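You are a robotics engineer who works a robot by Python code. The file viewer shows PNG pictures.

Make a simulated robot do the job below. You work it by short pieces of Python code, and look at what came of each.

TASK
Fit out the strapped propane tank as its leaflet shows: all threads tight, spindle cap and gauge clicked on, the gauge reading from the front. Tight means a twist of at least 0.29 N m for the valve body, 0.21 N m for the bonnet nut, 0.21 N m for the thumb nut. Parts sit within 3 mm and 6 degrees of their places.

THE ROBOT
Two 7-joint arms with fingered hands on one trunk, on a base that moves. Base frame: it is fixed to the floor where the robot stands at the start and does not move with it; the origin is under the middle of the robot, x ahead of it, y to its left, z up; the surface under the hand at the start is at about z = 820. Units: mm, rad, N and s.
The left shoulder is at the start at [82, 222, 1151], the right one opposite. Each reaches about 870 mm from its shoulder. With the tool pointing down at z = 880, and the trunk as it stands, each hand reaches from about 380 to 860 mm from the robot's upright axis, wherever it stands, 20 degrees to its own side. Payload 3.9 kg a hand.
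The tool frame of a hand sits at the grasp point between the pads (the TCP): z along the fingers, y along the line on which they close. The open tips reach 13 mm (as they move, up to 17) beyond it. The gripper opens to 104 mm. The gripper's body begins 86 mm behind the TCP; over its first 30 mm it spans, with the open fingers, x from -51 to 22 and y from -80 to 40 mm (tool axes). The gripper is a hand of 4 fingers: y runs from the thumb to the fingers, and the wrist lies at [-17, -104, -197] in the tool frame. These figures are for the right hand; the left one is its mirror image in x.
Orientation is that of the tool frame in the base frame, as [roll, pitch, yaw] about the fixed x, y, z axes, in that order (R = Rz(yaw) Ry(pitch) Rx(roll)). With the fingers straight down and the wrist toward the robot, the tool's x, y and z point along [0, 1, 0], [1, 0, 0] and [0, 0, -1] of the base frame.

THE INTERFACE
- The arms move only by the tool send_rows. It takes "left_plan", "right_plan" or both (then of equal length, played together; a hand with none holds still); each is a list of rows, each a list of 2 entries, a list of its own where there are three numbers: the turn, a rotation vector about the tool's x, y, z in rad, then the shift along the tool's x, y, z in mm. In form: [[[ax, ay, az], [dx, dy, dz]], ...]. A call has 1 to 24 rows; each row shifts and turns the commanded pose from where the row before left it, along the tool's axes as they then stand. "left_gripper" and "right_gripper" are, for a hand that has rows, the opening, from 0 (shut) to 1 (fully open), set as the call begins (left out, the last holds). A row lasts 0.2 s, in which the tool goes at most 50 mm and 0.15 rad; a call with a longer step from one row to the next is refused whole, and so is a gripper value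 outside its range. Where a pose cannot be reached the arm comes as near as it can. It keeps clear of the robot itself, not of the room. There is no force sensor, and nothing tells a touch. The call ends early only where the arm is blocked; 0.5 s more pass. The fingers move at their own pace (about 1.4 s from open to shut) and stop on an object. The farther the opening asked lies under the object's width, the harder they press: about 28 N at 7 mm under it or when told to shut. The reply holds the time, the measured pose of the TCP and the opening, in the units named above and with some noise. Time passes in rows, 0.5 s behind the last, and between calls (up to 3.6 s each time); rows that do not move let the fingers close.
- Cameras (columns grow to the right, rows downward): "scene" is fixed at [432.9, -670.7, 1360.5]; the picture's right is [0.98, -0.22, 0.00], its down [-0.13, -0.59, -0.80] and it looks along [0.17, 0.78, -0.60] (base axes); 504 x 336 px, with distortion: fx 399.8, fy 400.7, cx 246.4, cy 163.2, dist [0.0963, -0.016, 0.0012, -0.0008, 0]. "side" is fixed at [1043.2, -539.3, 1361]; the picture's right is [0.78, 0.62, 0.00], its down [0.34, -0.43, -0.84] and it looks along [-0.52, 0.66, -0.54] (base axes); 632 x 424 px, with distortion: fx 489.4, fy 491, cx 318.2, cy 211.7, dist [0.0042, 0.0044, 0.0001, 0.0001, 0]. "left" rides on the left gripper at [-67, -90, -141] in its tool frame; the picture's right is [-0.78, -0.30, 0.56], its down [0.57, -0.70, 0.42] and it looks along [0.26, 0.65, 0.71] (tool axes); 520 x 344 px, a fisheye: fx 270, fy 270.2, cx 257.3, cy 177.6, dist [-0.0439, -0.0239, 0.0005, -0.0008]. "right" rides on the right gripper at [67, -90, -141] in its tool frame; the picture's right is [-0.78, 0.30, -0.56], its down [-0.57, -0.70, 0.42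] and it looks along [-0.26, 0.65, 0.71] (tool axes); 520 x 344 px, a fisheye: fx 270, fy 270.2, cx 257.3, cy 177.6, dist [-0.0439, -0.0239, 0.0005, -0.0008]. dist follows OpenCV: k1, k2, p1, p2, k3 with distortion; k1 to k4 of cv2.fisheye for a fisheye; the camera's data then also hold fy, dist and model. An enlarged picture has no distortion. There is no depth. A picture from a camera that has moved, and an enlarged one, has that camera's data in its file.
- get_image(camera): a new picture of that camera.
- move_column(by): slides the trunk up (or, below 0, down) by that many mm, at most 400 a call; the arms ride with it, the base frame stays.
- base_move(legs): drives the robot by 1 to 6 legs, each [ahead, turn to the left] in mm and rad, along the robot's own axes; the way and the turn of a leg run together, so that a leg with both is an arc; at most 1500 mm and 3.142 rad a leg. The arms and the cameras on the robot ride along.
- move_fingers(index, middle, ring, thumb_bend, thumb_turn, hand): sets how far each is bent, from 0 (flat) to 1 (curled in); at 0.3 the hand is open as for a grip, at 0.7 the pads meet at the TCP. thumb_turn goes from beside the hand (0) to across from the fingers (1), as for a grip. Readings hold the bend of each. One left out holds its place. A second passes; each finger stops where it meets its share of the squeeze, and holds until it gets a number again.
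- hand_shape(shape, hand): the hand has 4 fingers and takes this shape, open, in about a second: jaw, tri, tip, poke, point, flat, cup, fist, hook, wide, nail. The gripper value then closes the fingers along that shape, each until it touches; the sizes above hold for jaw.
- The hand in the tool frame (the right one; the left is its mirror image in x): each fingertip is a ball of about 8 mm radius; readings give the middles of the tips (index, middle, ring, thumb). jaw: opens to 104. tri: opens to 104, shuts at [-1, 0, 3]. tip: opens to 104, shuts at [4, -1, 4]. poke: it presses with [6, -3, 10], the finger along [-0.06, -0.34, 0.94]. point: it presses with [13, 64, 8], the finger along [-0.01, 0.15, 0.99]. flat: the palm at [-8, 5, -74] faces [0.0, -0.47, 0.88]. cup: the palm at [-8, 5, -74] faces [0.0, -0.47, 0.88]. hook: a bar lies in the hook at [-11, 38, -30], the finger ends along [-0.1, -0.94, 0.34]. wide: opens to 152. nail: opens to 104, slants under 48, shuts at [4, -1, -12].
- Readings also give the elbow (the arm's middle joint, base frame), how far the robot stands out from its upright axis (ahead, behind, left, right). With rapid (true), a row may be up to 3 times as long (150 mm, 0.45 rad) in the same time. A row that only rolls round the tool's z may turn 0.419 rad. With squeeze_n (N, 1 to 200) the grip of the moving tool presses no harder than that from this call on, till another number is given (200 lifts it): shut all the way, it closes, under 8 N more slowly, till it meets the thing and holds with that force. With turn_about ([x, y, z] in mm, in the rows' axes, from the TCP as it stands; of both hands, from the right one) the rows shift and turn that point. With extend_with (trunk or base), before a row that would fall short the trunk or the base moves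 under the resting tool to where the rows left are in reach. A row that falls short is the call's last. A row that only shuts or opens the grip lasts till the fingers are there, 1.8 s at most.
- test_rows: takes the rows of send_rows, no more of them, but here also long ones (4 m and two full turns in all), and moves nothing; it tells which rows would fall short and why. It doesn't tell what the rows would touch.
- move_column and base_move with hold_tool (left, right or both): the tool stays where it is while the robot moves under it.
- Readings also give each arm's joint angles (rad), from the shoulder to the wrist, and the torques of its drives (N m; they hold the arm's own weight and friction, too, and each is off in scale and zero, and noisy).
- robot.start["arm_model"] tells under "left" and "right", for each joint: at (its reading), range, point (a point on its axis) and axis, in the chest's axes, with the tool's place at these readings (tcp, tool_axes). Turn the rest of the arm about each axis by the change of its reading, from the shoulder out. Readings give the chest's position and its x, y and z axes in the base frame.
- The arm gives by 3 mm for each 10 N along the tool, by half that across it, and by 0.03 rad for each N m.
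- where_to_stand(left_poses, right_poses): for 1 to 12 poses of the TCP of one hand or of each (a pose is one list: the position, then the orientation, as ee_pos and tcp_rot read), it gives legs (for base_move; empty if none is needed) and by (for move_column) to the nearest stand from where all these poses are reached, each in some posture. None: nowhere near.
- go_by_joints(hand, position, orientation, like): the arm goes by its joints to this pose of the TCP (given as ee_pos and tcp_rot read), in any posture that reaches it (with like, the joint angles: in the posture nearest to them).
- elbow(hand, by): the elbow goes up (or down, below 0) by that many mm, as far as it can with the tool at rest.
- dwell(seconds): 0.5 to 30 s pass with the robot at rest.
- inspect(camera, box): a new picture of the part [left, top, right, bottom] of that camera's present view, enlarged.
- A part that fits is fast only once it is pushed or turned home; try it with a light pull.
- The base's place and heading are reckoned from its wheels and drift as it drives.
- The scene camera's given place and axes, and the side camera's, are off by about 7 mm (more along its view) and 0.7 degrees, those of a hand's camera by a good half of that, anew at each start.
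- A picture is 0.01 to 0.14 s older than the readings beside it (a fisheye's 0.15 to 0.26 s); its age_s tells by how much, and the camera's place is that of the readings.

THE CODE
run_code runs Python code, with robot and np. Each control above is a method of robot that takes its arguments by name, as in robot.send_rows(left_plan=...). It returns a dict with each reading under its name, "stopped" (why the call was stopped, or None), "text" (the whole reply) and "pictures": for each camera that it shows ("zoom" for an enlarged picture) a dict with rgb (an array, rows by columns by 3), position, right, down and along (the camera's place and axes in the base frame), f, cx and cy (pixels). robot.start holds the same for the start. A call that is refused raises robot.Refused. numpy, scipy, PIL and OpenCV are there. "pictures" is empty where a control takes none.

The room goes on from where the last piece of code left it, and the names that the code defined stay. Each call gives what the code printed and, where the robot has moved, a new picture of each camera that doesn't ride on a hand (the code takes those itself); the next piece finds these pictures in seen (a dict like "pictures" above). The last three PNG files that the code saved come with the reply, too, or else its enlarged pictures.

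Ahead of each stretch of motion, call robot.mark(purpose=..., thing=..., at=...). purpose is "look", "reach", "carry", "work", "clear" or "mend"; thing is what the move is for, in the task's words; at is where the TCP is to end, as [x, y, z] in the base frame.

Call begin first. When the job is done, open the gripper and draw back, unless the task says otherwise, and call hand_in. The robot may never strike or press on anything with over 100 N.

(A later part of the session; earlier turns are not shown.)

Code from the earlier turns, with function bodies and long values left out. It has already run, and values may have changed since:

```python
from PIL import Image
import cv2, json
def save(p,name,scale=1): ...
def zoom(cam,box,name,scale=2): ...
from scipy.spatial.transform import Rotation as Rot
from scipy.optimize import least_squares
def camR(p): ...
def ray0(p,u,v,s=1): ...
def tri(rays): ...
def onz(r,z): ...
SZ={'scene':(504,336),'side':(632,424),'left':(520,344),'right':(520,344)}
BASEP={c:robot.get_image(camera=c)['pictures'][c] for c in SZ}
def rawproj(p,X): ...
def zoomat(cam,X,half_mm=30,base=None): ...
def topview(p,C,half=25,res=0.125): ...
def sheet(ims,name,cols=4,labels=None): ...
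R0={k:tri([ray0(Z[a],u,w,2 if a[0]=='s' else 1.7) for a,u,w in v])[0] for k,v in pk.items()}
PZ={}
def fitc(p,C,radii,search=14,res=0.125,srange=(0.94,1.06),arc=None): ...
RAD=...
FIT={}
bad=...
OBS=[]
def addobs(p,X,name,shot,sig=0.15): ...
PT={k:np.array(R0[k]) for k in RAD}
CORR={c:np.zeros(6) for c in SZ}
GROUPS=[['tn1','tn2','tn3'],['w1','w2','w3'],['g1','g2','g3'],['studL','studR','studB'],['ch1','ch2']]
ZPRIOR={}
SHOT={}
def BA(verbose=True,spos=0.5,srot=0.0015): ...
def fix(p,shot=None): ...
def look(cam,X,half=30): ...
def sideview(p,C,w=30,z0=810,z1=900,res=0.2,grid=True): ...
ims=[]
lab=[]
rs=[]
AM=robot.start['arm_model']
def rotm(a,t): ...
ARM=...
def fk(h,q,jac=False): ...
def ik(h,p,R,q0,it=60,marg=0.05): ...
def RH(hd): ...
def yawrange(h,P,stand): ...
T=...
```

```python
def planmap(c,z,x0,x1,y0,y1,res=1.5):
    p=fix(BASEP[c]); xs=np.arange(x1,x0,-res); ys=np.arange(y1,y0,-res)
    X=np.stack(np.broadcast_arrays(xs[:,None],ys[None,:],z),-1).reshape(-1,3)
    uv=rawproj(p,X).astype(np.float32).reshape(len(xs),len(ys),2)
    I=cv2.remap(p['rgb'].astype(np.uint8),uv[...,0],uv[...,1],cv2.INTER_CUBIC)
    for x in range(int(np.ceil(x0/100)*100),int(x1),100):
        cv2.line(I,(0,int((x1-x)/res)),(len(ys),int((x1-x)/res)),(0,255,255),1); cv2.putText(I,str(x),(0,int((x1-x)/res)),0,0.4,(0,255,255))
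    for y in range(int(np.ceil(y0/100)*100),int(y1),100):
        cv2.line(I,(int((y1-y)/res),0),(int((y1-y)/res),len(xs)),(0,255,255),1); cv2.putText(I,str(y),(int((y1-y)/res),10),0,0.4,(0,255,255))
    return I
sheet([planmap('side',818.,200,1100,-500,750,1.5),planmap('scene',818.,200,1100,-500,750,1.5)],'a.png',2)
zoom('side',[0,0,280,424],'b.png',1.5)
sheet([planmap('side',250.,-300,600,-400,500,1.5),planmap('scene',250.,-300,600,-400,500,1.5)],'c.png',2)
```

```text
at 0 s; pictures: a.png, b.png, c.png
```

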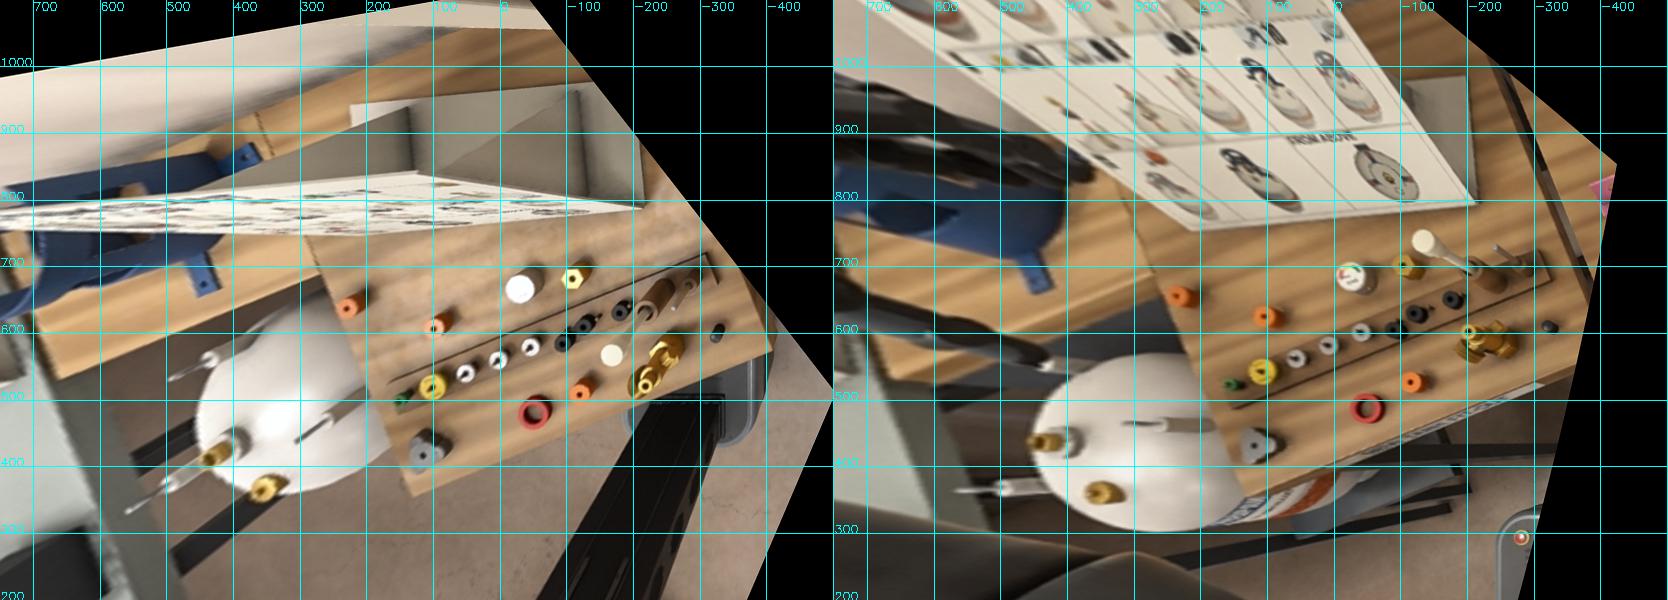

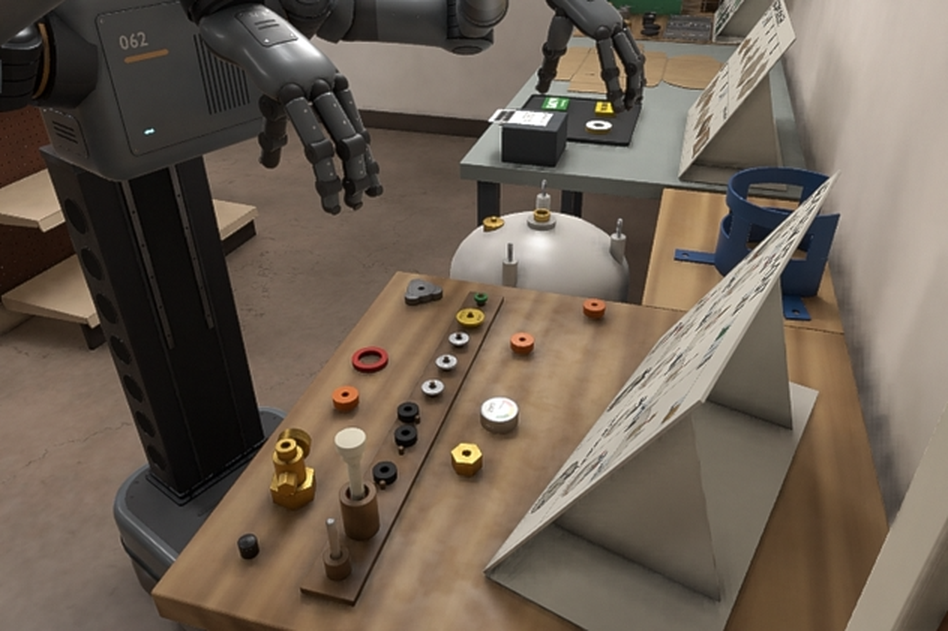

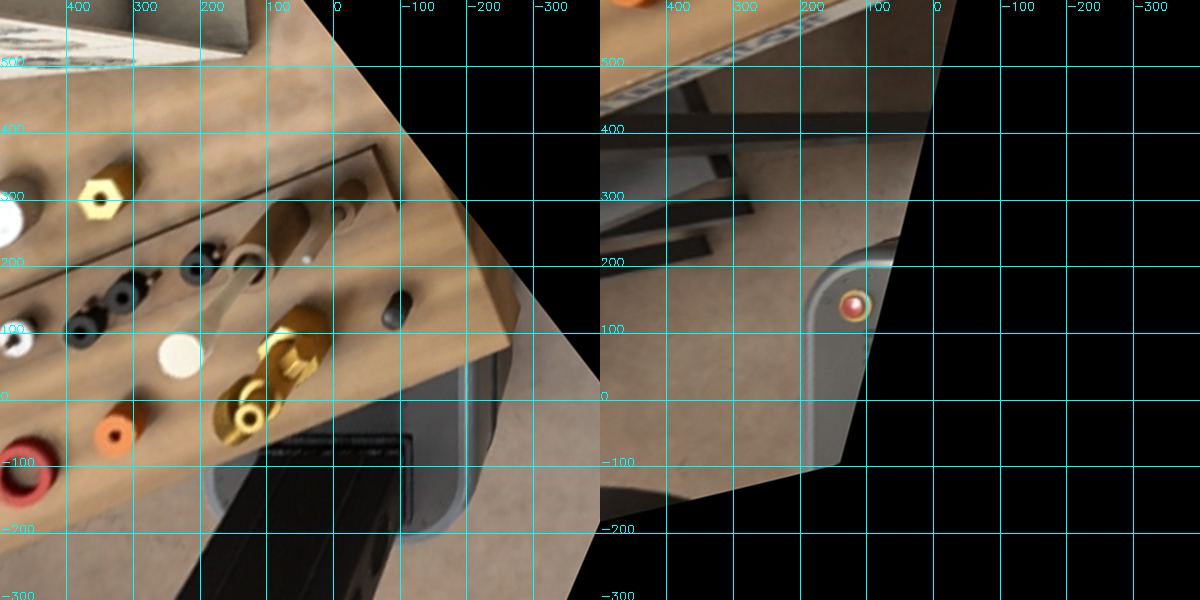

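```python
PT['spindle']=np.array([692.05,-296.6,889.2])
rng=np.random.default_rng(0)
def yawrange(h,P,stand,step=10):
    x,y,th,z=stand; Rb=Rot.from_euler('z',th,degrees=True).as_matrix(); p=Rb.T@(np.array(P)-[x,y,z])
    sh=ARM[h]['pt'][1]; h0=np.degrees(np.arctan2(p[1]-sh[1],p[0]-sh[0]))-(20 if h=='left' else 0)
    q=ARM[h]['at']; p0=ARM[h]['tcp']
    for s in np.linspace(0,1,8)[1:]: q,ok=ik(h,p0+(p-p0)*s,RH(h0*s),q,40)
    if not ok: return None
    q0=q; out=[]
    for sg in(-1,1):
        q=q0; a=0
        while a<200:
            q,ok=ik(h,p,RH(h0+sg*(a+step)),q,30)
            if not ok: break
            a+=step
        out.append(int(round(h0+sg*a+th)))
    return out
T={'neck':PT['neck']+[0,0,30],'neckhi':PT['neck']+[0,0,130],'studL':PT['studL'],'studB':PT['studB'],'studR':PT['studR'],'tube':PT['tube'],'tubehi':PT['tube']+[0,0,70],'cap':PT['cap'],'spindle':PT['spindle'],'bonnet':PT['bonnet'],'red':PT['red'],'tn1':PT['tn1'],'wheel':PT['wheel'],'green':PT['green'],'collarB':np.array([722,455,925.])}
for st in [(0,0,-42,1147),(0,0,-35,1147),(40,-60,-20,1147),(80,-120,0,1147),(110,-110,0,1147)]:
    print(st,{k:yawrange('left',P,st) for k,P in T.items()})
for q in [ARM['left']['at']]:
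    p,R,ps=fk('left',q); print(ps, np.linalg.norm(ps[3]-ps[1]),np.linalg.norm(ps[5]-ps[3]))
```

```text
(0, 0, -42, 1147) {'neck': None, 'neckhi': None, 'studL': [-102, 228], 'studB': [-176, 224], 'studR': [-78, 32], 'tube': [-148, 92], 'tubehi': [-148, 92], 'cap': [-148, 62], 'spindle': [-120, 60], 'bonnet': [-166, 94], 'red': [-251, 49], 'tn1': [-208, 112], 'wheel': None, 'green': None, 'collarB': [-56, 134]}
(0, 0, -35, 1147) {'neck': None, 'neckhi': None, 'studL': [-125, 245], 'studB': [-179, 221], 'studR': [-83, 27], 'tube': [-129, 71], 'tubehi': [-129, 71], 'cap': [-128, 52], 'spindle': [-111, 39], 'bonnet': [-147, 113], 'red': [-253, 57], 'tn1': [-211, 109], 'wheel': None, 'green': None, 'collarB': [-59, 131]}
(40, -60, -20, 1147) {'neck': [-172, 228], 'neckhi': None, 'studL': [-155, 155], 'studB': [-168, 152], 'studR': None, 'tube': [-138, 82], 'tubehi': [-138, 82], 'cap': [-137, 53], 'spindle': [-110, 50], 'bonnet': [-146, 104], 'red': [-251, 59], 'tn1': [-209, 111], 'wheel': None, 'green': None, 'collarB': [-48, 132]}
(80, -120, 0, 1147) {'neck': [-173, 137], 'neckhi': [-173, 137], 'studL': [-157, 243], 'studB': [-159, 161], 'studR': [-191, 119], 'tube': [-125, 75], 'tubehi': [-125, 75], 'cap': [-124, 46], 'spindle': [-97, 43], 'bonnet': [-133, 77], 'red': [-246, 64], 'tn1': [-198, 122], 'wheel': None, 'green': [-216, 84], 'collarB': [-28, 112]}
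(110, -110, 0, 1147) {'neck': [-171, 229], 'neckhi': None, 'studL': [-154, 156], 'studB': [-168, 152], 'studR': None, 'tube': [-137, 83], 'tubehi': [-137, 83], 'cap': [-137, 53], 'spindle': [-109, 51], 'bonnet': [-155, 65], 'red': [-250, 60], 'tn1': [-208, 112], 'wheel': None, 'green': [-218, 82], 'collarB': [-47, 133]}
[[ 69.8 153.5   0.1]
 [ 82.3 221.8   4.1]
 [114.1 300.1 -15.3]
 [214.7 475.1 -48.8]
 [297.4 416.9   1.7]
 [458.3 297.6 133.5]
 [491.4 297.6  89.6]] 290.6700190938171 352.2506210072596
at 0 s; pictures: none, as the robot has not moved
```

```python
def pose(P,hd): return [float(v) for v in P]+[float(v) for v in Rot.from_matrix(RH(hd)).as_euler('xyz')]
L=[pose(PT['tube']+[0,0,60],-40),pose(PT['cap'],-50),pose(PT['spindle'],-40),pose(PT['neck']+[0,0,130],0),pose(PT['neck']+[0,0,30],60),pose(PT['neck']+[0,0,30],-90),pose(PT['studB'],-68),pose(PT['studL'],30),pose(PT['studR'],0),pose(PT['wheel'],-40),pose(PT['green'],-20),pose([722,455,925.],22)]
r=robot.where_to_stand(left_poses=L); print(r)
r=robot.where_to_stand(left_poses=L[:11]); print(r)
```

```text
{'stopped': None, 'text': 'legs: [[0.0, -0.785], [106.1, 0.0], [0.0, 0.524]]\nby: 0.0', 'legs': [[0.0, -0.785], [106.1, 0.0], [0.0, 0.524]], 'by': 0.0, 'pictures': {}}
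{'stopped': None, 'text': 'legs: [[0.0, -0.785], [106.1, 0.0], [0.0, 0.524]]\nby: 0.0', 'legs': [[0.0, -0.785], [106.1, 0.0], [0.0, 0.524]], 'by': 0.0, 'pictures': {}}
at 0 s; pictures: scene, side
```

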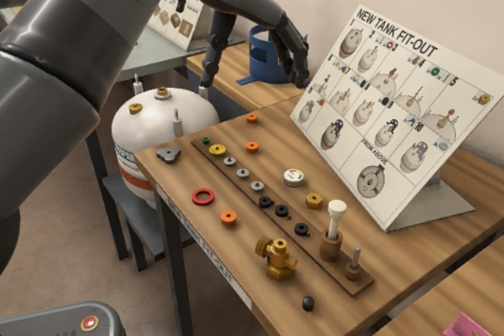

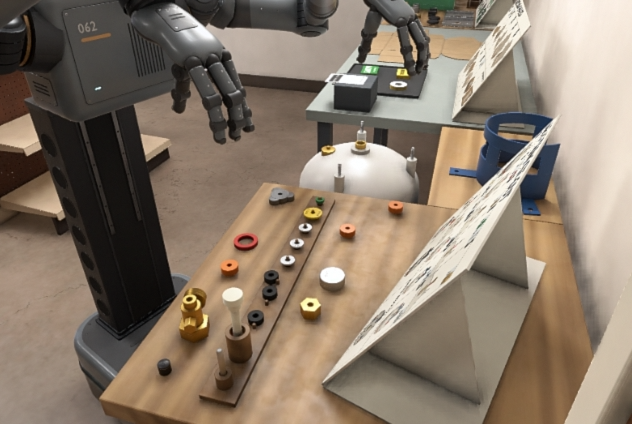

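```python
from scipy.spatial.transform import Slerp
S=robot.start
def meas(h,r=None):
    r=r or S; return np.array(r[h+'_ee_pos'],float),Rot.from_euler('xyz',r[h+'_tcp_rot']).as_matrix()
CMD={h:(meas(h)[0],RH(0)) for h in['left','right']}
def head(R): return np.degrees(np.arctan2(R[1,1],R[0,1]))
def rows_from(p,R,poses):
    rows=[]
    for p2,R2 in poses:
        rows.append([[float(v) for v in Rot.from_matrix(R.T@R2).as_rotvec()],[float(v) for v in R.T@(p2-p)]]); p,R=p2,R2
    return rows
def path(p0,R0_,wps,step=45,astep=0.14,blend=35,ease=True,end=0.35):
    P=[np.array(p0,float)]+[np.array(w[0],float) for w in wps]; Rs=[R0_]+[RH(w[1]) if np.isscalar(w[1]) else w[1] for w in wps]
    sl=Slerp(np.arange(len(P)),Rot.from_matrix(Rs)); P=np.array(P)
    L=np.linalg.norm(np.diff(P,axis=0),axis=1)+1e-6
    lin=lambda t:np.array([np.interp(t,np.arange(len(P)),P[:,i]) for i in range(3)]).T
    ts=np.linspace(0,len(P)-1,200*(len(P)-1)+1); X=lin(ts)
    for i in range(1,len(P)-1):
        b=wps[i-1][2] if len(wps[i-1])>2 else blend
        if b<=0: continue
        a0=min(b/L[i-1],0.5); a1=min(b/L[i],0.5); m=(ts>i-a0)&(ts<i+a1)
        u=np.where(ts[m]<i,(ts[m]-(i-a0))/a0/2,0.5+(ts[m]-i)/a1/2)[:,None]
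        X[m]=(1-u)**2*lin(np.array([i-a0]))+2*u*(1-u)*P[i]+u**2*lin(np.array([i+a1]))
    RR=sl(ts); ds=np.maximum(np.linalg.norm(np.diff(X,axis=0),axis=1)/step,(RR[:-1].inv()*RR[1:]).magnitude()/astep)+1e-9
    s=np.r_[0,np.cumsum(ds)]
    if ease:
        v=np.minimum(1,np.minimum(np.sqrt(0.16+0.7*s),np.sqrt(end**2*0.5+0.5*(s[-1]-s)))); s=np.r_[0,np.cumsum(ds/np.minimum(v[1:],v[:-1]))]
    n=max(1,int(np.ceil(s[-1]-1e-3))); tt=np.clip(np.interp(np.linspace(0,s[-1],n+1)[1:],s,ts),0,ts[-1])
    return [(np.array([np.interp(t,ts,X[:,i]) for i in range(3)]),sl(t).as_matrix()) for t in tt]
LOG=[]
def report(h='left'):
    p,R=meas(h); pc,Rc=CMD[h]
    print(f"t={S['time']} {h} at {p} hd {head(R):.1f} | meas-cmd {p-pc} rot(mrad) {1000*Rot.from_matrix(R@Rc.T).as_rotvec()} | w {S[h+'_gripper_width']} stop {S['stopped']}")
def send(poses,grip=None,h='left',other=None,quiet=False,**kw):
    global S
    for i in range(0,len(poses),24):
        ch=poses[i:i+24]; a={h+'_plan':rows_from(*CMD[h],ch)}
        if grip is not None and i==0: a[h+'_gripper']=float(grip)
        if other is not None:
            o='right' if h=='left' else 'left'; oc=other[i:i+24]; a[o+'_plan']=rows_from(*CMD[o],oc)
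        S=robot.send_rows(**a,**kw); CMD[h]=ch[-1]
        if other is not None: CMD[o]=oc[-1]
        LOG.append((CMD[h],{k:v for k,v in S.items() if k!='pictures'}))
        if S['stopped']: print('STOPPED',S['stopped']); report(h); raise RuntimeError('stopped')
    if not quiet: report(h)
def go(wps,grip=None,h='left',step=45,astep=0.14,blend=35,ease=True,end=0.35,hold=0,**kw):
    ps=path(*CMD[h],wps,step,astep,blend,ease,end); send(ps+[ps[-1]]*hold,grip,h,**kw)
def test(wps,h='left'):
    ps=[(np.array(w[0],float),RH(w[1]) if np.isscalar(w[1]) else w[1]) for w in wps]
    return robot.test_rows(**{h+'_plan':rows_from(*CMD[h],ps)})['text']
def rel(P,hd,st):
    Rb=Rot.from_euler('z',st[2],degrees=True).as_matrix(); return (Rb.T@(np.array(P)-[st[0],st[1],0]),hd-st[2])
st=(76,-108,-8)
N=PT['neck']
for nm,w in {'spindle':[(PT['spindle']+[0,0,60],-40),(PT['spindle']-[0,0,10],-40)],'cap':[(PT['cap']+[0,0,100],-45),(PT['cap'],-45)],'neck':[(N+[0,0,130],0),(N+[0,0,30],60),(N+[0,0,30],110),(N+[0,0,30],0),(N+[0,0,30],-60),(N+[0,0,30],-120)],'wheel':[(PT['wheel']+[0,0,100],-40),(PT['wheel'],-40)],'green':[(PT['green']+[0,0,100],-20),(PT['green'],-20)],'studR':[(PT['studR']+[0,0,60],0),(PT['studR'],60),(PT['studR'],-60)],'collar':[([722,455,1000],22),([722,455,915],22)]}.items():
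    print(nm,test([rel(a,b,st) for a,b in w]))
```

```text
spindle every row is in reach
left fingertips at the last pose, as now bent (base frame): [[680.0, -142.0, 877.0], [693.0, -123.0, 876.0], [705.0, -103.0, 880.0], [585.0, -69.0, 879.0]]
cap every row is in reach
left fingertips at the last pose, as now bent (base frame): [[597.0, -189.0, 830.0], [611.0, -172.0, 829.0], [626.0, -152.0, 833.0], [509.0, -108.0, 832.0]]
neck every row is in reach
left fingertips at the last pose, as now bent (base frame): [[255.0, 500.0, 868.0], [276.0, 490.0, 867.0], [298.0, 481.0, 871.0], [310.0, 606.0, 870.0]]
wheel left hand would fall short: row 1, 2 (row 1: joint 4 at its end (1 is at the shoulder); short by 150.0 mm and 0.297 rad; another posture of the arm reaches the last pose; with extend_with the robot looks for a place from which the rows are in reach)
left fingertips at the last pose, as now bent (base frame): [[368.0, 215.0, 829.0], [381.0, 234.0, 828.0], [394.0, 254.0, 832.0], [273.0, 288.0, 831.0]]
green left hand would fall short: row 1 (row 1: joint 4, 6 at its end (1 is at the shoulder); short by 38.0 mm and 0.035 rad; another posture of the arm reaches the last pose; with extend_with the robot looks for a place from which the rows are in reach)
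left fingertips at the last pose, as now bent (base frame): [[463.0, 269.0, 837.0], [469.0, 291.0, 836.0], [474.0, 315.0, 840.0], [349.0, 305.0, 839.0]]
studR left hand would fall short: row 1, 2, 3 (row 1: joint 4, 6 at its end (1 is at the shoulder); short by 92.0 mm and 0.035 rad; another posture of the arm reaches the last pose; with extend_with the robot looks for a place from which the rows are in reach)
left fingertips at the last pose, as now bent (base frame): [[359.0, 375.0, 841.0], [378.0, 388.0, 840.0], [397.0, 403.0, 844.0], [295.0, 476.0, 843.0]]
collar every row is in reach
left fingertips at the last pose, as now bent (base frame): [[618.0, 667.0, 913.0], [608.0, 687.0, 912.0], [596.0, 708.0, 916.0], [509.0, 618.0, 915.0]]
at 0 s; pictures: scene, side
```

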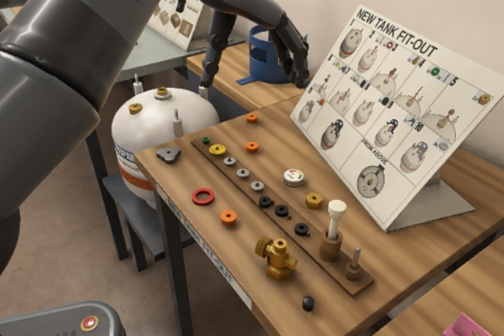

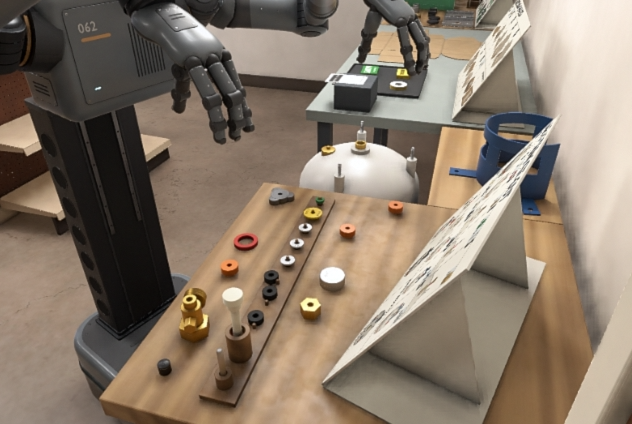

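```python
def rel(P,hd,st):
    Rb=Rot.from_euler('z',st[2],degrees=True).as_matrix(); return (Rb.T@(np.array(P,float)-[st[0],st[1],st[3]]),hd-st[2])
U=lambda z:np.array([0,0,z],float)
CASES={'tube':[(PT['tube']+U(70),-35),(PT['tube']-U(10),-35)],'spindle':[(PT['spindle']+U(40),-35),(PT['spindle']-U(15),-35)],'cap':[(PT['cap']+U(100),-45),(PT['cap']-U(8),-45)],
'carry':[([650,-200,1000],-30),([540,100,1000],-15),(N+U(140),0),(N+U(0),0)],'neck':[(N+U(100),20),(N+U(30),60),(N+U(30),90),(N+U(30),20),(N+U(30),-60),(N+U(30),-100)],
'wheel':[([520,100,900],-40),(PT['wheel']+U(50),-50),(PT['wheel']-U(8),-50),(PT['wheel']+U(60),-50),(N+U(130),0)],'green':[(PT['green']+U(70),-20),(PT['green']-U(8),-20)],'studR':[(PT['studR']+U(60),0),(PT['studR'],60),(PT['studR'],0),(PT['studR'],-60)],'collar':[([722,455,1000],22),([722,455,915],22)]}
for st in [(76,-108,-8,100),(76,-108,-8,150),(55,-120,-8,50),(55,-120,-8,100),(40,-130,-8,50),(40,-130,-8,100),(25,-140,-8,50)]:
    out={}
    for nm,w in CASES.items():
        t=test([rel(a,b,st) for a,b in w]).split('\n')[0]
        if 'every row' not in t: out[nm]=t[28:110]
    print(st,out)
```

```text
(76, -108, -8, 100) {'carry': "row 3, 4 (row 3: the arm would meet the robot's body; short by 261.0 mm and 0.227 "}
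(76, -108, -8, 150) {}
(55, -120, -8, 50) {'wheel': "row 3 (row 3: the arm can't take that pose from this posture; short by 15.0 mm and"}
(55, -120, -8, 100) {}
(40, -130, -8, 50) {}
(40, -130, -8, 100) {}
(25, -140, -8, 50) {}
at 0 s; pictures: scene, side
```

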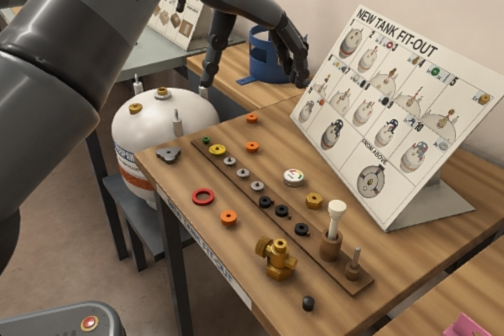

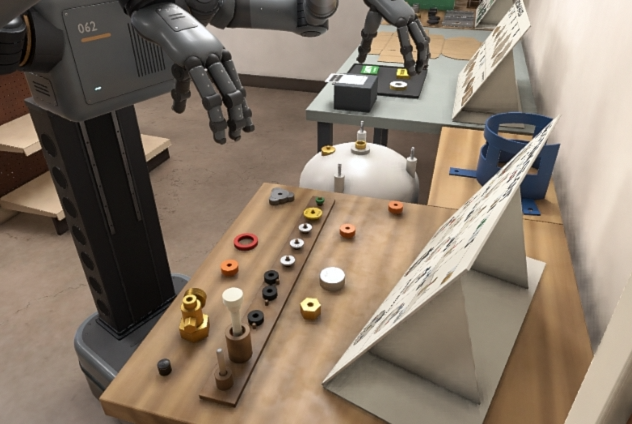

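```python
t=test([([430,-290,1070],-10),([300,-360,1000],-15)],'right'); print(t)
assert 'every row' in t
robot.mark(purpose='clear',thing='right arm, out of the way of the parts',at=[300,-360,1000])
go([([430,-290,1070],-10),([300,-360,1000],-15)],h='right',blend=100)
robot.mark(purpose='reach',thing='dip tube (stand from which all parts are in reach)',at=[652,79,1193])
S=robot.move_column(by=110); print(S['stopped'])
S=robot.base_move(legs=[[12,-1.2],[112,0],[12,1.06]]); print(S['text'])
```

```text
right hand would fall short: row 2 (row 2: joint 1, 4 at its end (1 is at the shoulder); short by 18.0 mm and 0.017 rad; the last pose is in reach with the trunk moved by -50.0 mm; with extend_with the robot looks for a place from which the rows are in reach)
right fingertips at the last pose, as now bent (base frame): [[359.0, -364.0, 997.0], [354.0, -386.0, 996.0], [347.0, -409.0, 1000.0], [241.0, -344.0, 999.0]]
Traceback (most recent call last):
  File "code21", line 3, in <module>
    assert 'every row' in t
           ^^^^^^^^^^^^^^^^
AssertionError
at 0 s; pictures: scene, side
```

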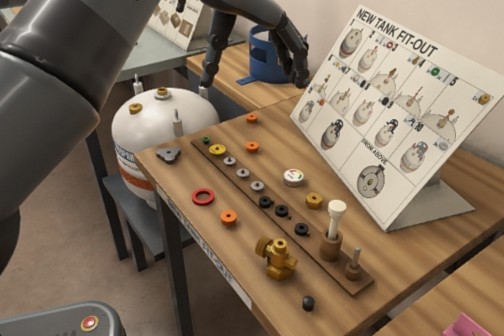

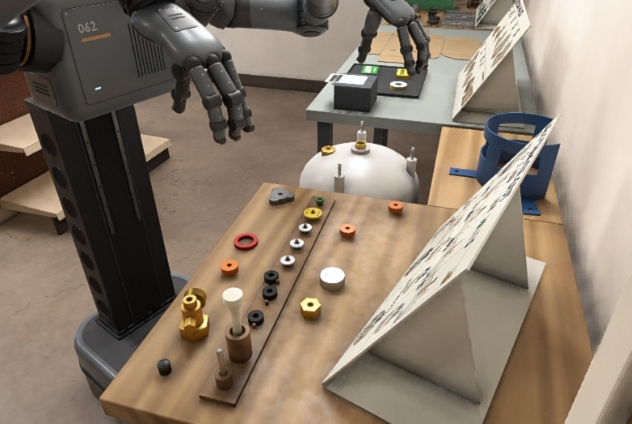

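```python
w=[([420,-330,1040],-20),([300,-420,920],-35)]
t=test(w,'right'); print(t)
assert 'every row' in t
robot.mark(purpose='clear',thing='right arm, out of the way of the parts',at=[300,-420,920])
go(w,h='right',blend=100)
robot.mark(purpose='reach',thing='dip tube (stand from which all parts are in reach)',at=[652,79,1193])
S=robot.move_column(by=110); print(S['stopped'])
S=robot.base_move(legs=[[12,-1.2],[112,0],[12,1.06]]); print(S['text'])
```

```text
every row is in reach
right fingertips at the last pose, as now bent (base frame): [[354.0, -444.0, 917.0], [341.0, -463.0, 916.0], [327.0, -482.0, 920.0], [249.0, -386.0, 919.0]]
t=3.2 right at [ 298.4 -420.9  920.1] hd -34.9 | meas-cmd [-1.6 -0.9  0.1] rot(mrad) [0.23 0.33 1.07] | w 103.6 stop None
None
time: 12.1
left_ee_pos: [654.1, 99.4, 1193.9]
left_tcp_rot: [-3.141, 0.002, 1.46]
left_gripper_width: 103.9
left_shape: jaw
left_bend: [0.3, 0.3, 0.3, 0.3, 0.98]
left_fingertips: [[-12.2, 59.4, 2.6], [11.6, 60.6, 4.4], [34.8, 59.6, 0.5], [-0.1, -59.7, 1.3]]
left_joint angles: [0.646, 1.218, -0.213, 2.14, 1.1, -1.606, 0.78]
left_joint torques: [13.79, 8.83, 9.49, -0.08, -1.35, 0.62, -0.02]
left_elbow: [327.6, 330.1, 1205.2]
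right_ee_pos: [314.1, -567.7, 1029.2]
right_tcp_rot: [-3.14, 0.0, 0.852]
right_gripper_width: 103.6
right_shape: jaw
right_bend: [0.3, 0.3, 0.3, 0.3, 0.98]
right_fingertips: [[11.9, 58.7, 2.4], [-11.0, 60.3, 4.0], [-35.9, 59.9, 0.3], [0.7, -59.6, 1.1]]
right_joint angles: [-0.918, 0.789, 0.935, 2.51, -2.21, 1.346, -2.498]
right_joint torques: [0.21, 5.42, 4.7, 1.44, 0.51, -0.63, 0.2]
right_elbow: [-109.3, -519.1, 1156.8]
trunk travel left (down, up): [-711.0, 229.0]
robot x, y, heading: [65.8, -119.0, -0.106]
stands out: [640.0, 235.0, 553.0, 499.0]
chest position: [63.4, -116.8, 1258.7]
chest axes: [[0.994, -0.1097, -0.0001], [0.1097, 0.994, 0.0003], [0.0001, -0.0003, 1.0]]
at 12 s; pictures: scene, side
```

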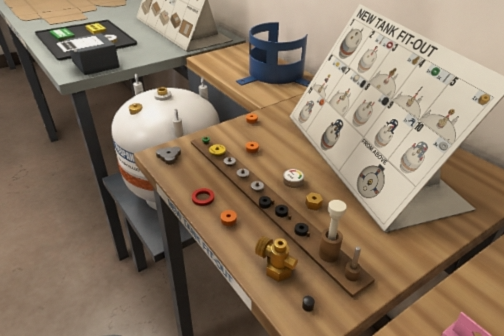

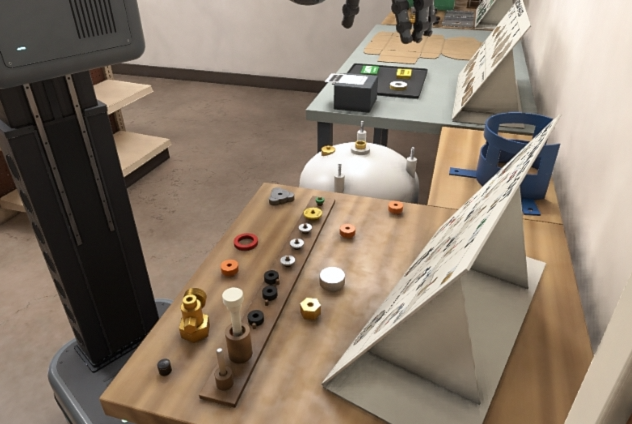

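```python
CMD['left']=(meas('left')[0],RH(np.degrees(-0.1099))); CMD['right']=(meas('right')[0],RH(np.degrees(0.852)-90))
for c in ['scene','side']: BASEP[c]=seen[c]; BASEP[c]['cam']=c
RAD['gpin']=[3.6]; RAD['spindle']=[3.0]
shotn=[0]
def handbase(cam='left'):
    b=robot.get_image(camera=cam)['pictures'][cam]; b['cam']=cam; return b
def survey(names,cam='left',search=4,show='a.png',shot=None,minscore=None):
    if shot is None: shotn[0]+=1; shot=shotn[0]
    b=handbase(cam) if cam in('left','right') else BASEP[cam]; bf=fix(b); out={}; ims=[];lab=[]
    for k in names:
        X=PT[k]; q=(X-bf['position'])@camR(bf); u,v=rawproj(bf,X)[0]
        if q[2]<=0 or not(8<u<SZ[cam][0]-8 and 8<v<SZ[cam][1]-8) or np.degrees(np.arctan2(np.hypot(q[0],q[1]),q[2]))>58: continue
        p=zoomat(cam,X,max(RAD[k])+search+8,bf); pf=fix(p)
        try: Y,Rs,O=fitc(pf,X,RAD[k],search=search,srange=(0.96,1.04))
        except Exception as e: continue
        d=camR(pf).T@(Y-pf['position']); out[k]=(p,camR(p)@d+p['position'],Y-X,Rs); ims.append(O); lab.append(k)
    if show and ims: sheet(ims,show,10,lab)
    print('shot',shot,{k:np.round(v[2][:2],1).tolist() for k,v in out.items()})
    return shot,out
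def accept(sv,drop=(),keep=None,sig=0.15):
    shot,out=sv
    for k,(p,X,d,Rs) in out.items():
        if k in drop or (keep and k not in keep): continue
        addobs(p,X,k,shot,sig)
sv=survey(list(RAD),search=12)
save(handbase(),'b.png',2)
```

```text
shot 1 {'yellow': [0.1, 5.1], 'w1': [0.4, 5.2], 'w2': [0.5, 5.3], 'w3': [1.0, 5.5], 'red': [0.9, 4.8], 'tn1': [-0.5, 6.0], 'tn2': [0.2, 5.6], 'tn3': [1.2, 5.1], 'g1': [0.9, 5.4], 'g2': [1.2, 5.7], 'g3': [1.5, 6.1], 'gauge': [0.6, 6.0], 'bonnet': [1.1, 6.2], 'tube': [1.9, 6.3], 'ch2': [-10.3, 3.0], 'spindle': [1.6, 7.0]}
at 12 s; pictures: a.png, b.png
```

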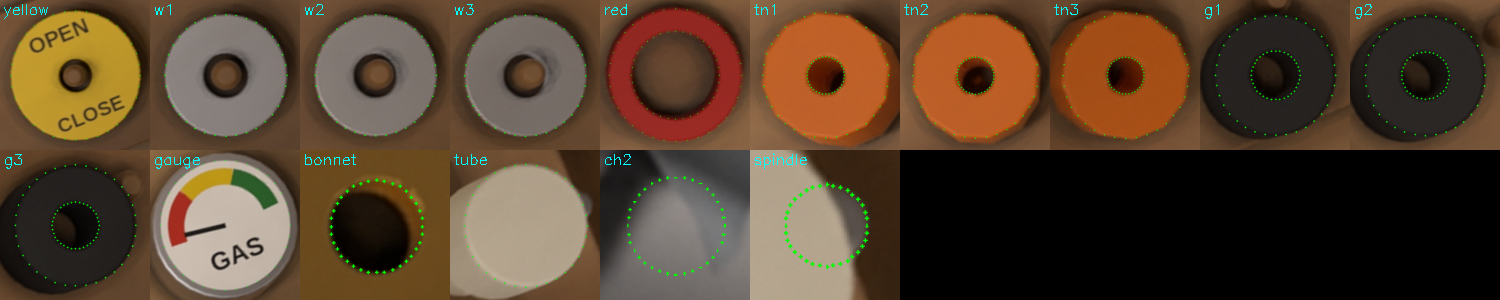

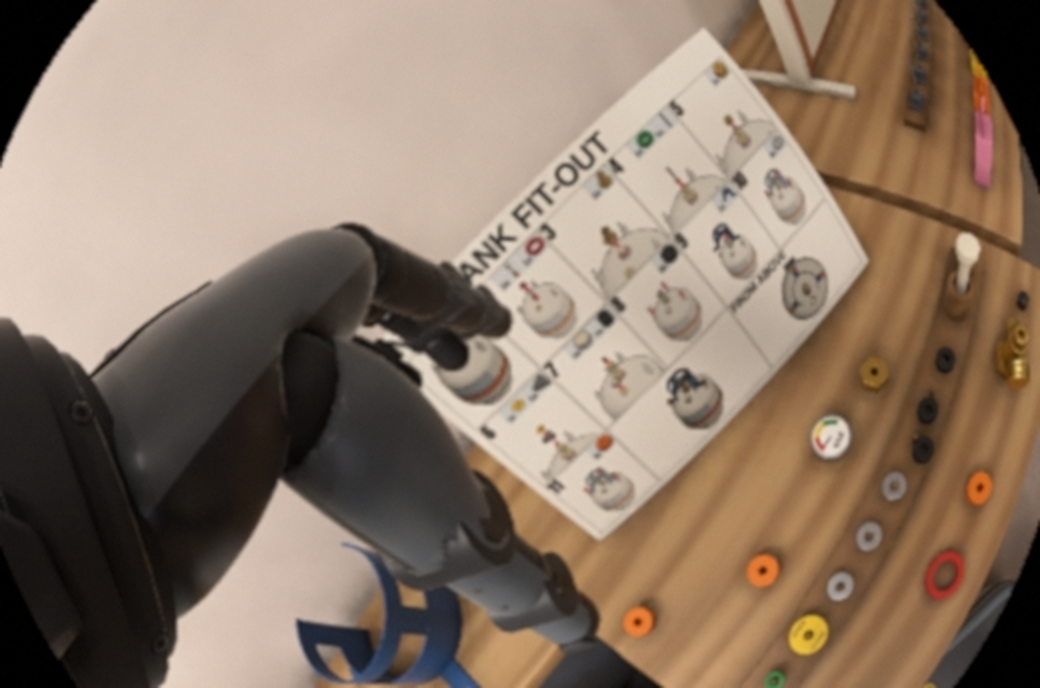

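```python
accept(sv,drop=['ch2','spindle'])
SHOTSIG={('left',0):(6,0.008),('right',0):(6,0.008)}
def BA(verbose=True,spos=0.5,srot=0.0015):
    names=sorted({o[5] for o in OBS}); cams=list(SZ)
    shots=sorted({(o[0],o[1]) for o in OBS if o[0] in('left','right')},key=str)
    ni={k:i for i,k in enumerate(names)}; si={k:i for i,k in enumerate(shots)}
    ci=np.array([cams.index(o[0]) for o in OBS]); pi=np.array([ni[o[5]] for o in OBS]); sh=np.array([si.get((o[0],o[1]),len(shots)) for o in OBS])
    P0=np.array([o[2] for o in OBS]); Rm=np.array([o[3] for o in OBS]); D=np.array([o[4] for o in OBS]); sg=np.array([o[6] for o in OBS])
    SS=np.array([[SHOTSIG.get(s,(spos,srot))[0]]*3+[1000*SHOTSIG.get(s,(spos,srot))[1]]*3 for s in shots]); Pi=np.array([PT[k] for k in names])
    def un(x): return x[:24].reshape(4,6),x[24:24+6*len(shots)].reshape(-1,6),x[24+6*len(shots):].reshape(-1,3)
    def err(x):
        C,S_,P=un(x); c=C[ci]+np.r_[S_,np.zeros((1,6))][sh]
        o=P0+np.einsum('nij,nj->ni',Rm,c[:,:3]); d=np.einsum('nij,nj->ni',Rm,Rot.from_rotvec(c[:,3:]/1000).apply(D))
        return np.cross(P[pi]-o,d)
    def f(x):
        C,S_,P=un(x); e=err(x)/sg[:,None]; nn=np.linalg.norm(e,axis=1,keepdims=True); e=e/np.sqrt(np.maximum(1,nn/2.5))
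        r=[e.ravel(),(C[:2]/[9,9,14,12,12,12]).ravel(),(C[2:]/[2.5,2.5,4,4,4,4]).ravel(),(S_/SS).ravel()]
        for g in GROUPS:
            z=[P[ni[k],2] for k in g if k in ni]
            if len(z)>1: r.append((np.array(z)-np.mean(z))/0.1)
        r.append([(P[ni[k],2]-z)/s for k,(z,s) in ZPRIOR.items() if k in ni])
        r.append(((P-Pi)/100).ravel())
        return np.concatenate(r)
    x0=np.r_[np.ravel([CORR[c] for c in cams]),np.ravel([SHOT.get(s,np.zeros(6)) for s in shots]),Pi.ravel()]
    s=least_squares(f,x0,method='lm'); C,S_,P=un(s.x)
    for i,c in enumerate(cams): CORR[c]=C[i]
    for k in names: PT[k]=P[ni[k]]
    for k in shots: SHOT[k]=S_[si[k]]
    e=np.linalg.norm(err(s.x),axis=1); cov=np.linalg.inv(s.jac.T@s.jac); sd=np.sqrt(np.diag(cov)); sC,sS,sP=un(sd)
    if verbose:
        print('rms %.2f'%np.sqrt((e**2).mean()),'worst',[(OBS[i][0],OBS[i][1],OBS[i][5],float(round(e[i],2))) for i in np.argsort(-e)[:4]])
        print('left',C[2],'+-',sC[2]); 
        for k in shots[-0:]:
            if k[0]=='left' and k[1]>=shotn[0]-2: print(' shot',k[1],SHOT[k])
        for k in (names if verbose>1 else ['neck','red']): print(k,PT[k],'+-',sP[ni[k]])
# add the remaining fixed-camera points
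RAD['cap']=[8.5]
for c in ['scene','side']:
    s_=survey(['spindle','gpin','cap','studB','ch2','studL','studR','neck'],c,search=3,show=c+'.png',shot=0); accept(s_,sig=0.25)
BA()
robot.mark(purpose='reach',thing='dip tube',at=list(PT['tube']-U(3)))
S=robot.hand_shape(shape='tri',hand='left'); print({k:S[k] for k in S if k.startswith('left') and k[5:] in('bend','fingertips','gripper_width','shape')})
go([(PT['tube']+[-25,45,90],-35)],grip=0.5)
print({k:S[k] for k in S if k.startswith('left') and k[5:] in('bend','fingertips','gripper_width','shape')})
sv=survey(list(RAD),search=5)
```

```text
shot 0 {'spindle': [-0.1, 0.1], 'gpin': [-0.0, -0.3], 'cap': [-0.0, -0.1], 'studB': [-0.2, -0.1], 'ch2': [-0.1, 0.3], 'studL': [-0.1, 0.0], 'studR': [-0.0, -0.1], 'neck': [-0.0, 0.1]}
shot 0 {'spindle': [0.1, -0.4], 'gpin': [-0.0, 0.3], 'cap': [-0.4, 0.3], 'studB': [-0.0, -0.0], 'ch2': [0.0, 0.0], 'studL': [-0.1, 0.2], 'studR': [2.2, -3.0], 'neck': [-0.0, 0.1]}
rms 0.17 worst [('side', 0, 'studR', 1.61), ('scene', 0, 'spindle', 0.23), ('side', 0, 'spindle', 0.23), ('side', 0, 'gauge', 0.2)]
left [ 0.56  0.42 -2.68  0.2   1.55 -2.46] +- [2.29 2.26 3.12 2.58 2.29 2.69]
 shot 0 [-3.34  1.08  1.49 -6.73 -2.23 -2.15]
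 shot 1 [ 0.05  0.01 -0.05  0.26  0.3  -0.27]
neck [440.08 397.8  839.43] +- [3.42 4.91 5.34]
red [490.41 -54.69 825.4 ] +- [2.85 2.45 5.44]
{'left_gripper_width': 104.0, 'left_shape': 'tri', 'left_bend': [0.3, 0.3, 0.93, 0.3, 0.98], 'left_fingertips': [[-12.2, 59.4, 2.6], [11.6, 60.6, 4.4], [30.2, -7.0, -51.1], [-0.1, -59.7, 1.3]]}
t=15.5 left at [ 647.3 -203.3 1023.9] hd -34.8 | meas-cmd [-3.03 -0.31 -2.28] rot(mrad) [4.52 1.23 4.07] | w 51.0 stop None
{'left_gripper_width': 51.0, 'left_shape': 'tri', 'left_bend': [0.5, 0.5, 0.95, 0.5, 1.0], 'left_fingertips': [[-10.3, 33.1, 3.6], [11.0, 33.1, 3.9], [29.9, -7.2, -53.8], [0.5, -35.7, 3.3]]}
shot 2 {'g2': [1.7, 1.1], 'g3': [1.6, 1.1], 'bonnet': [1.7, 0.9], 'tube': [1.3, 1.5], 'valve': [1.4, 1.5], 'spindle': [1.3, 1.3], 'cap': [1.4, 1.1]}
at 16 s; pictures: scene, side, scene.png, side.png, a.png
```

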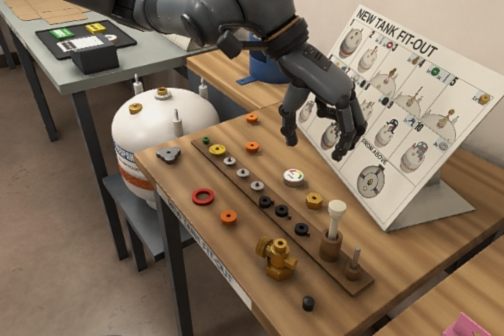

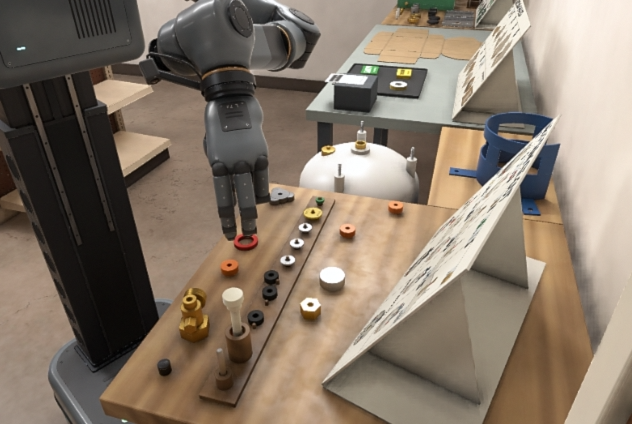

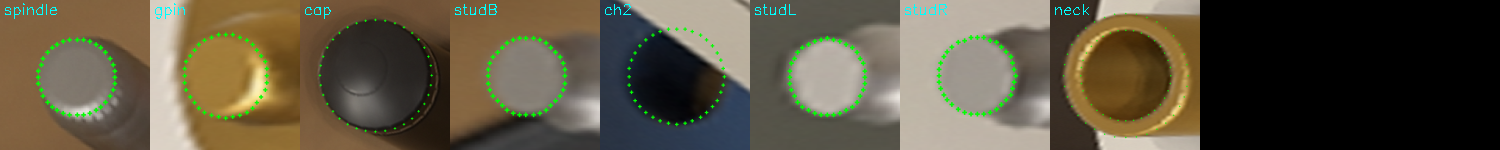

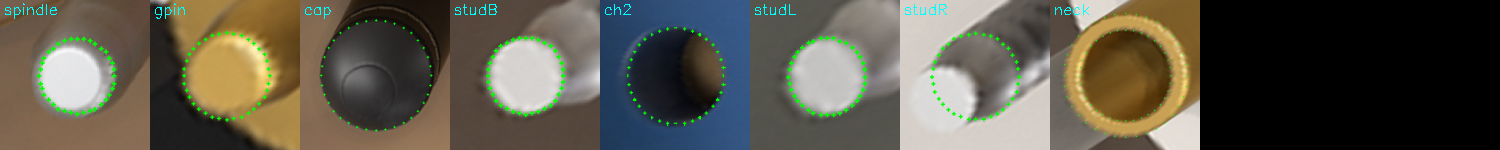

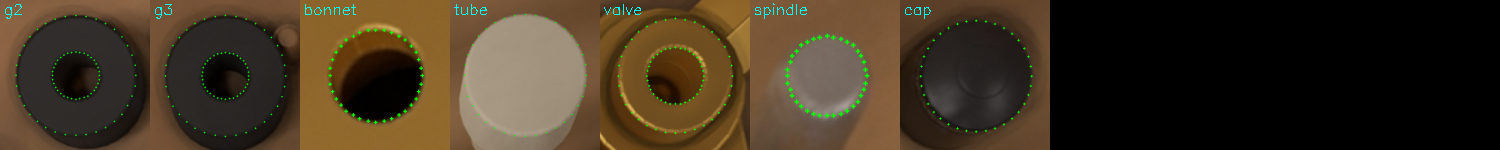

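```python
OBS[:]=[o for o in OBS if not(o[0]=='side' and o[5] in('studR','spindle') and o[6]==0.25 and o is not None and o[5]=='studR' and np.linalg.norm(np.cross(PT['studR']-fix(BASEP['side'])['position'],camR(fix(BASEP['side']))@o[4]))>0.9)]
accept(sv); BA()
def tips(h='left'):
    p,R=meas(h); return p+np.array(S[h+'_fingertips'])@R.T
def drawball(I,p,X,r,col=(0,255,0),s=1):
    d=X-p['position']; d/=np.linalg.norm(d); a=np.cross(d,[0,0,1.]); a/=np.linalg.norm(a); b=np.cross(d,a)
    t=np.linspace(0,2*np.pi,40)[:,None]
    for u in rawproj(p,X+r*(np.cos(t)*a+np.sin(t)*b)): cv2.circle(I,(int(round((u[0]+.5)*s-.5)),int(round((u[1]+.5)*s-.5))),1,col,-1)
def drawcirc(I,p,X,r,col=(0,255,0),s=1,R=np.eye(3),n=40):
    t=np.linspace(0,2*np.pi,n)[:,None]
    for u in rawproj(p,X+r*(np.cos(t)*R[:,0]+np.sin(t)*R[:,1])): cv2.circle(I,(int(round((u[0]+.5)*s-.5)),int(round((u[1]+.5)*s-.5))),1,col,-1)
def views(X,half=45,name='a.png',balls=False,circ=(),cams=('scene','side','left'),H=520,gamma=0.7):
    ims=[];ps={}
    for c in cams:
        p=look(c,X,half)
        if p is None: continue
        s=H/p['rgb'].shape[0]; I=cv2.resize((255*(p['rgb']/255.)**gamma).astype(np.uint8),None,fx=s,fy=s,interpolation=cv2.INTER_CUBIC)
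        if balls:
            for t in tips()[[0,1,3]]: drawball(I,p,t,8,s=s)
        for cc in circ: drawcirc(I,p,np.array(cc[0],float),cc[1],(255,0,255),s)
        if I.shape[1]>H*1.25:
            u=int(rawproj(p,X)[0][0]*s); u=min(max(u-int(H*0.6),0),I.shape[1]-int(H*1.2)); I=I[:,u:u+int(H*1.2)]
        ims.append(I); ps[c]=p
    Image.fromarray(np.hstack([i[:H] for i in ims])).save(name); return ps
ps=views(meas('left')[0]+U(10),50,balls=True)
```

```text
rms 0.08 worst [('side', 0, 'spindle', 0.23), ('scene', 0, 'spindle', 0.23), ('side', 0, 'gauge', 0.19), ('left', 1, 'g1', 0.19)]
left [ 1.15 -1.63 -1.35 -1.61  0.5  -2.71] +- [1.93 1.86 2.64 2.29 2.01 2.24]
 shot 0 [-3.46  1.3   1.6  -5.48 -1.69 -2.3 ]
 shot 1 [0.01 0.08 0.22 1.05 0.15 0.19]
 shot 2 [ 0.06 -0.15 -0.26 -1.08 -0.02 -0.49]
neck [442.1  396.57 839.26] +- [2.41 2.38 3.28]
red [492.69 -55.33 825.2 ] +- [1.99 1.67 3.26]
at 16 s; pictures: a.png
```

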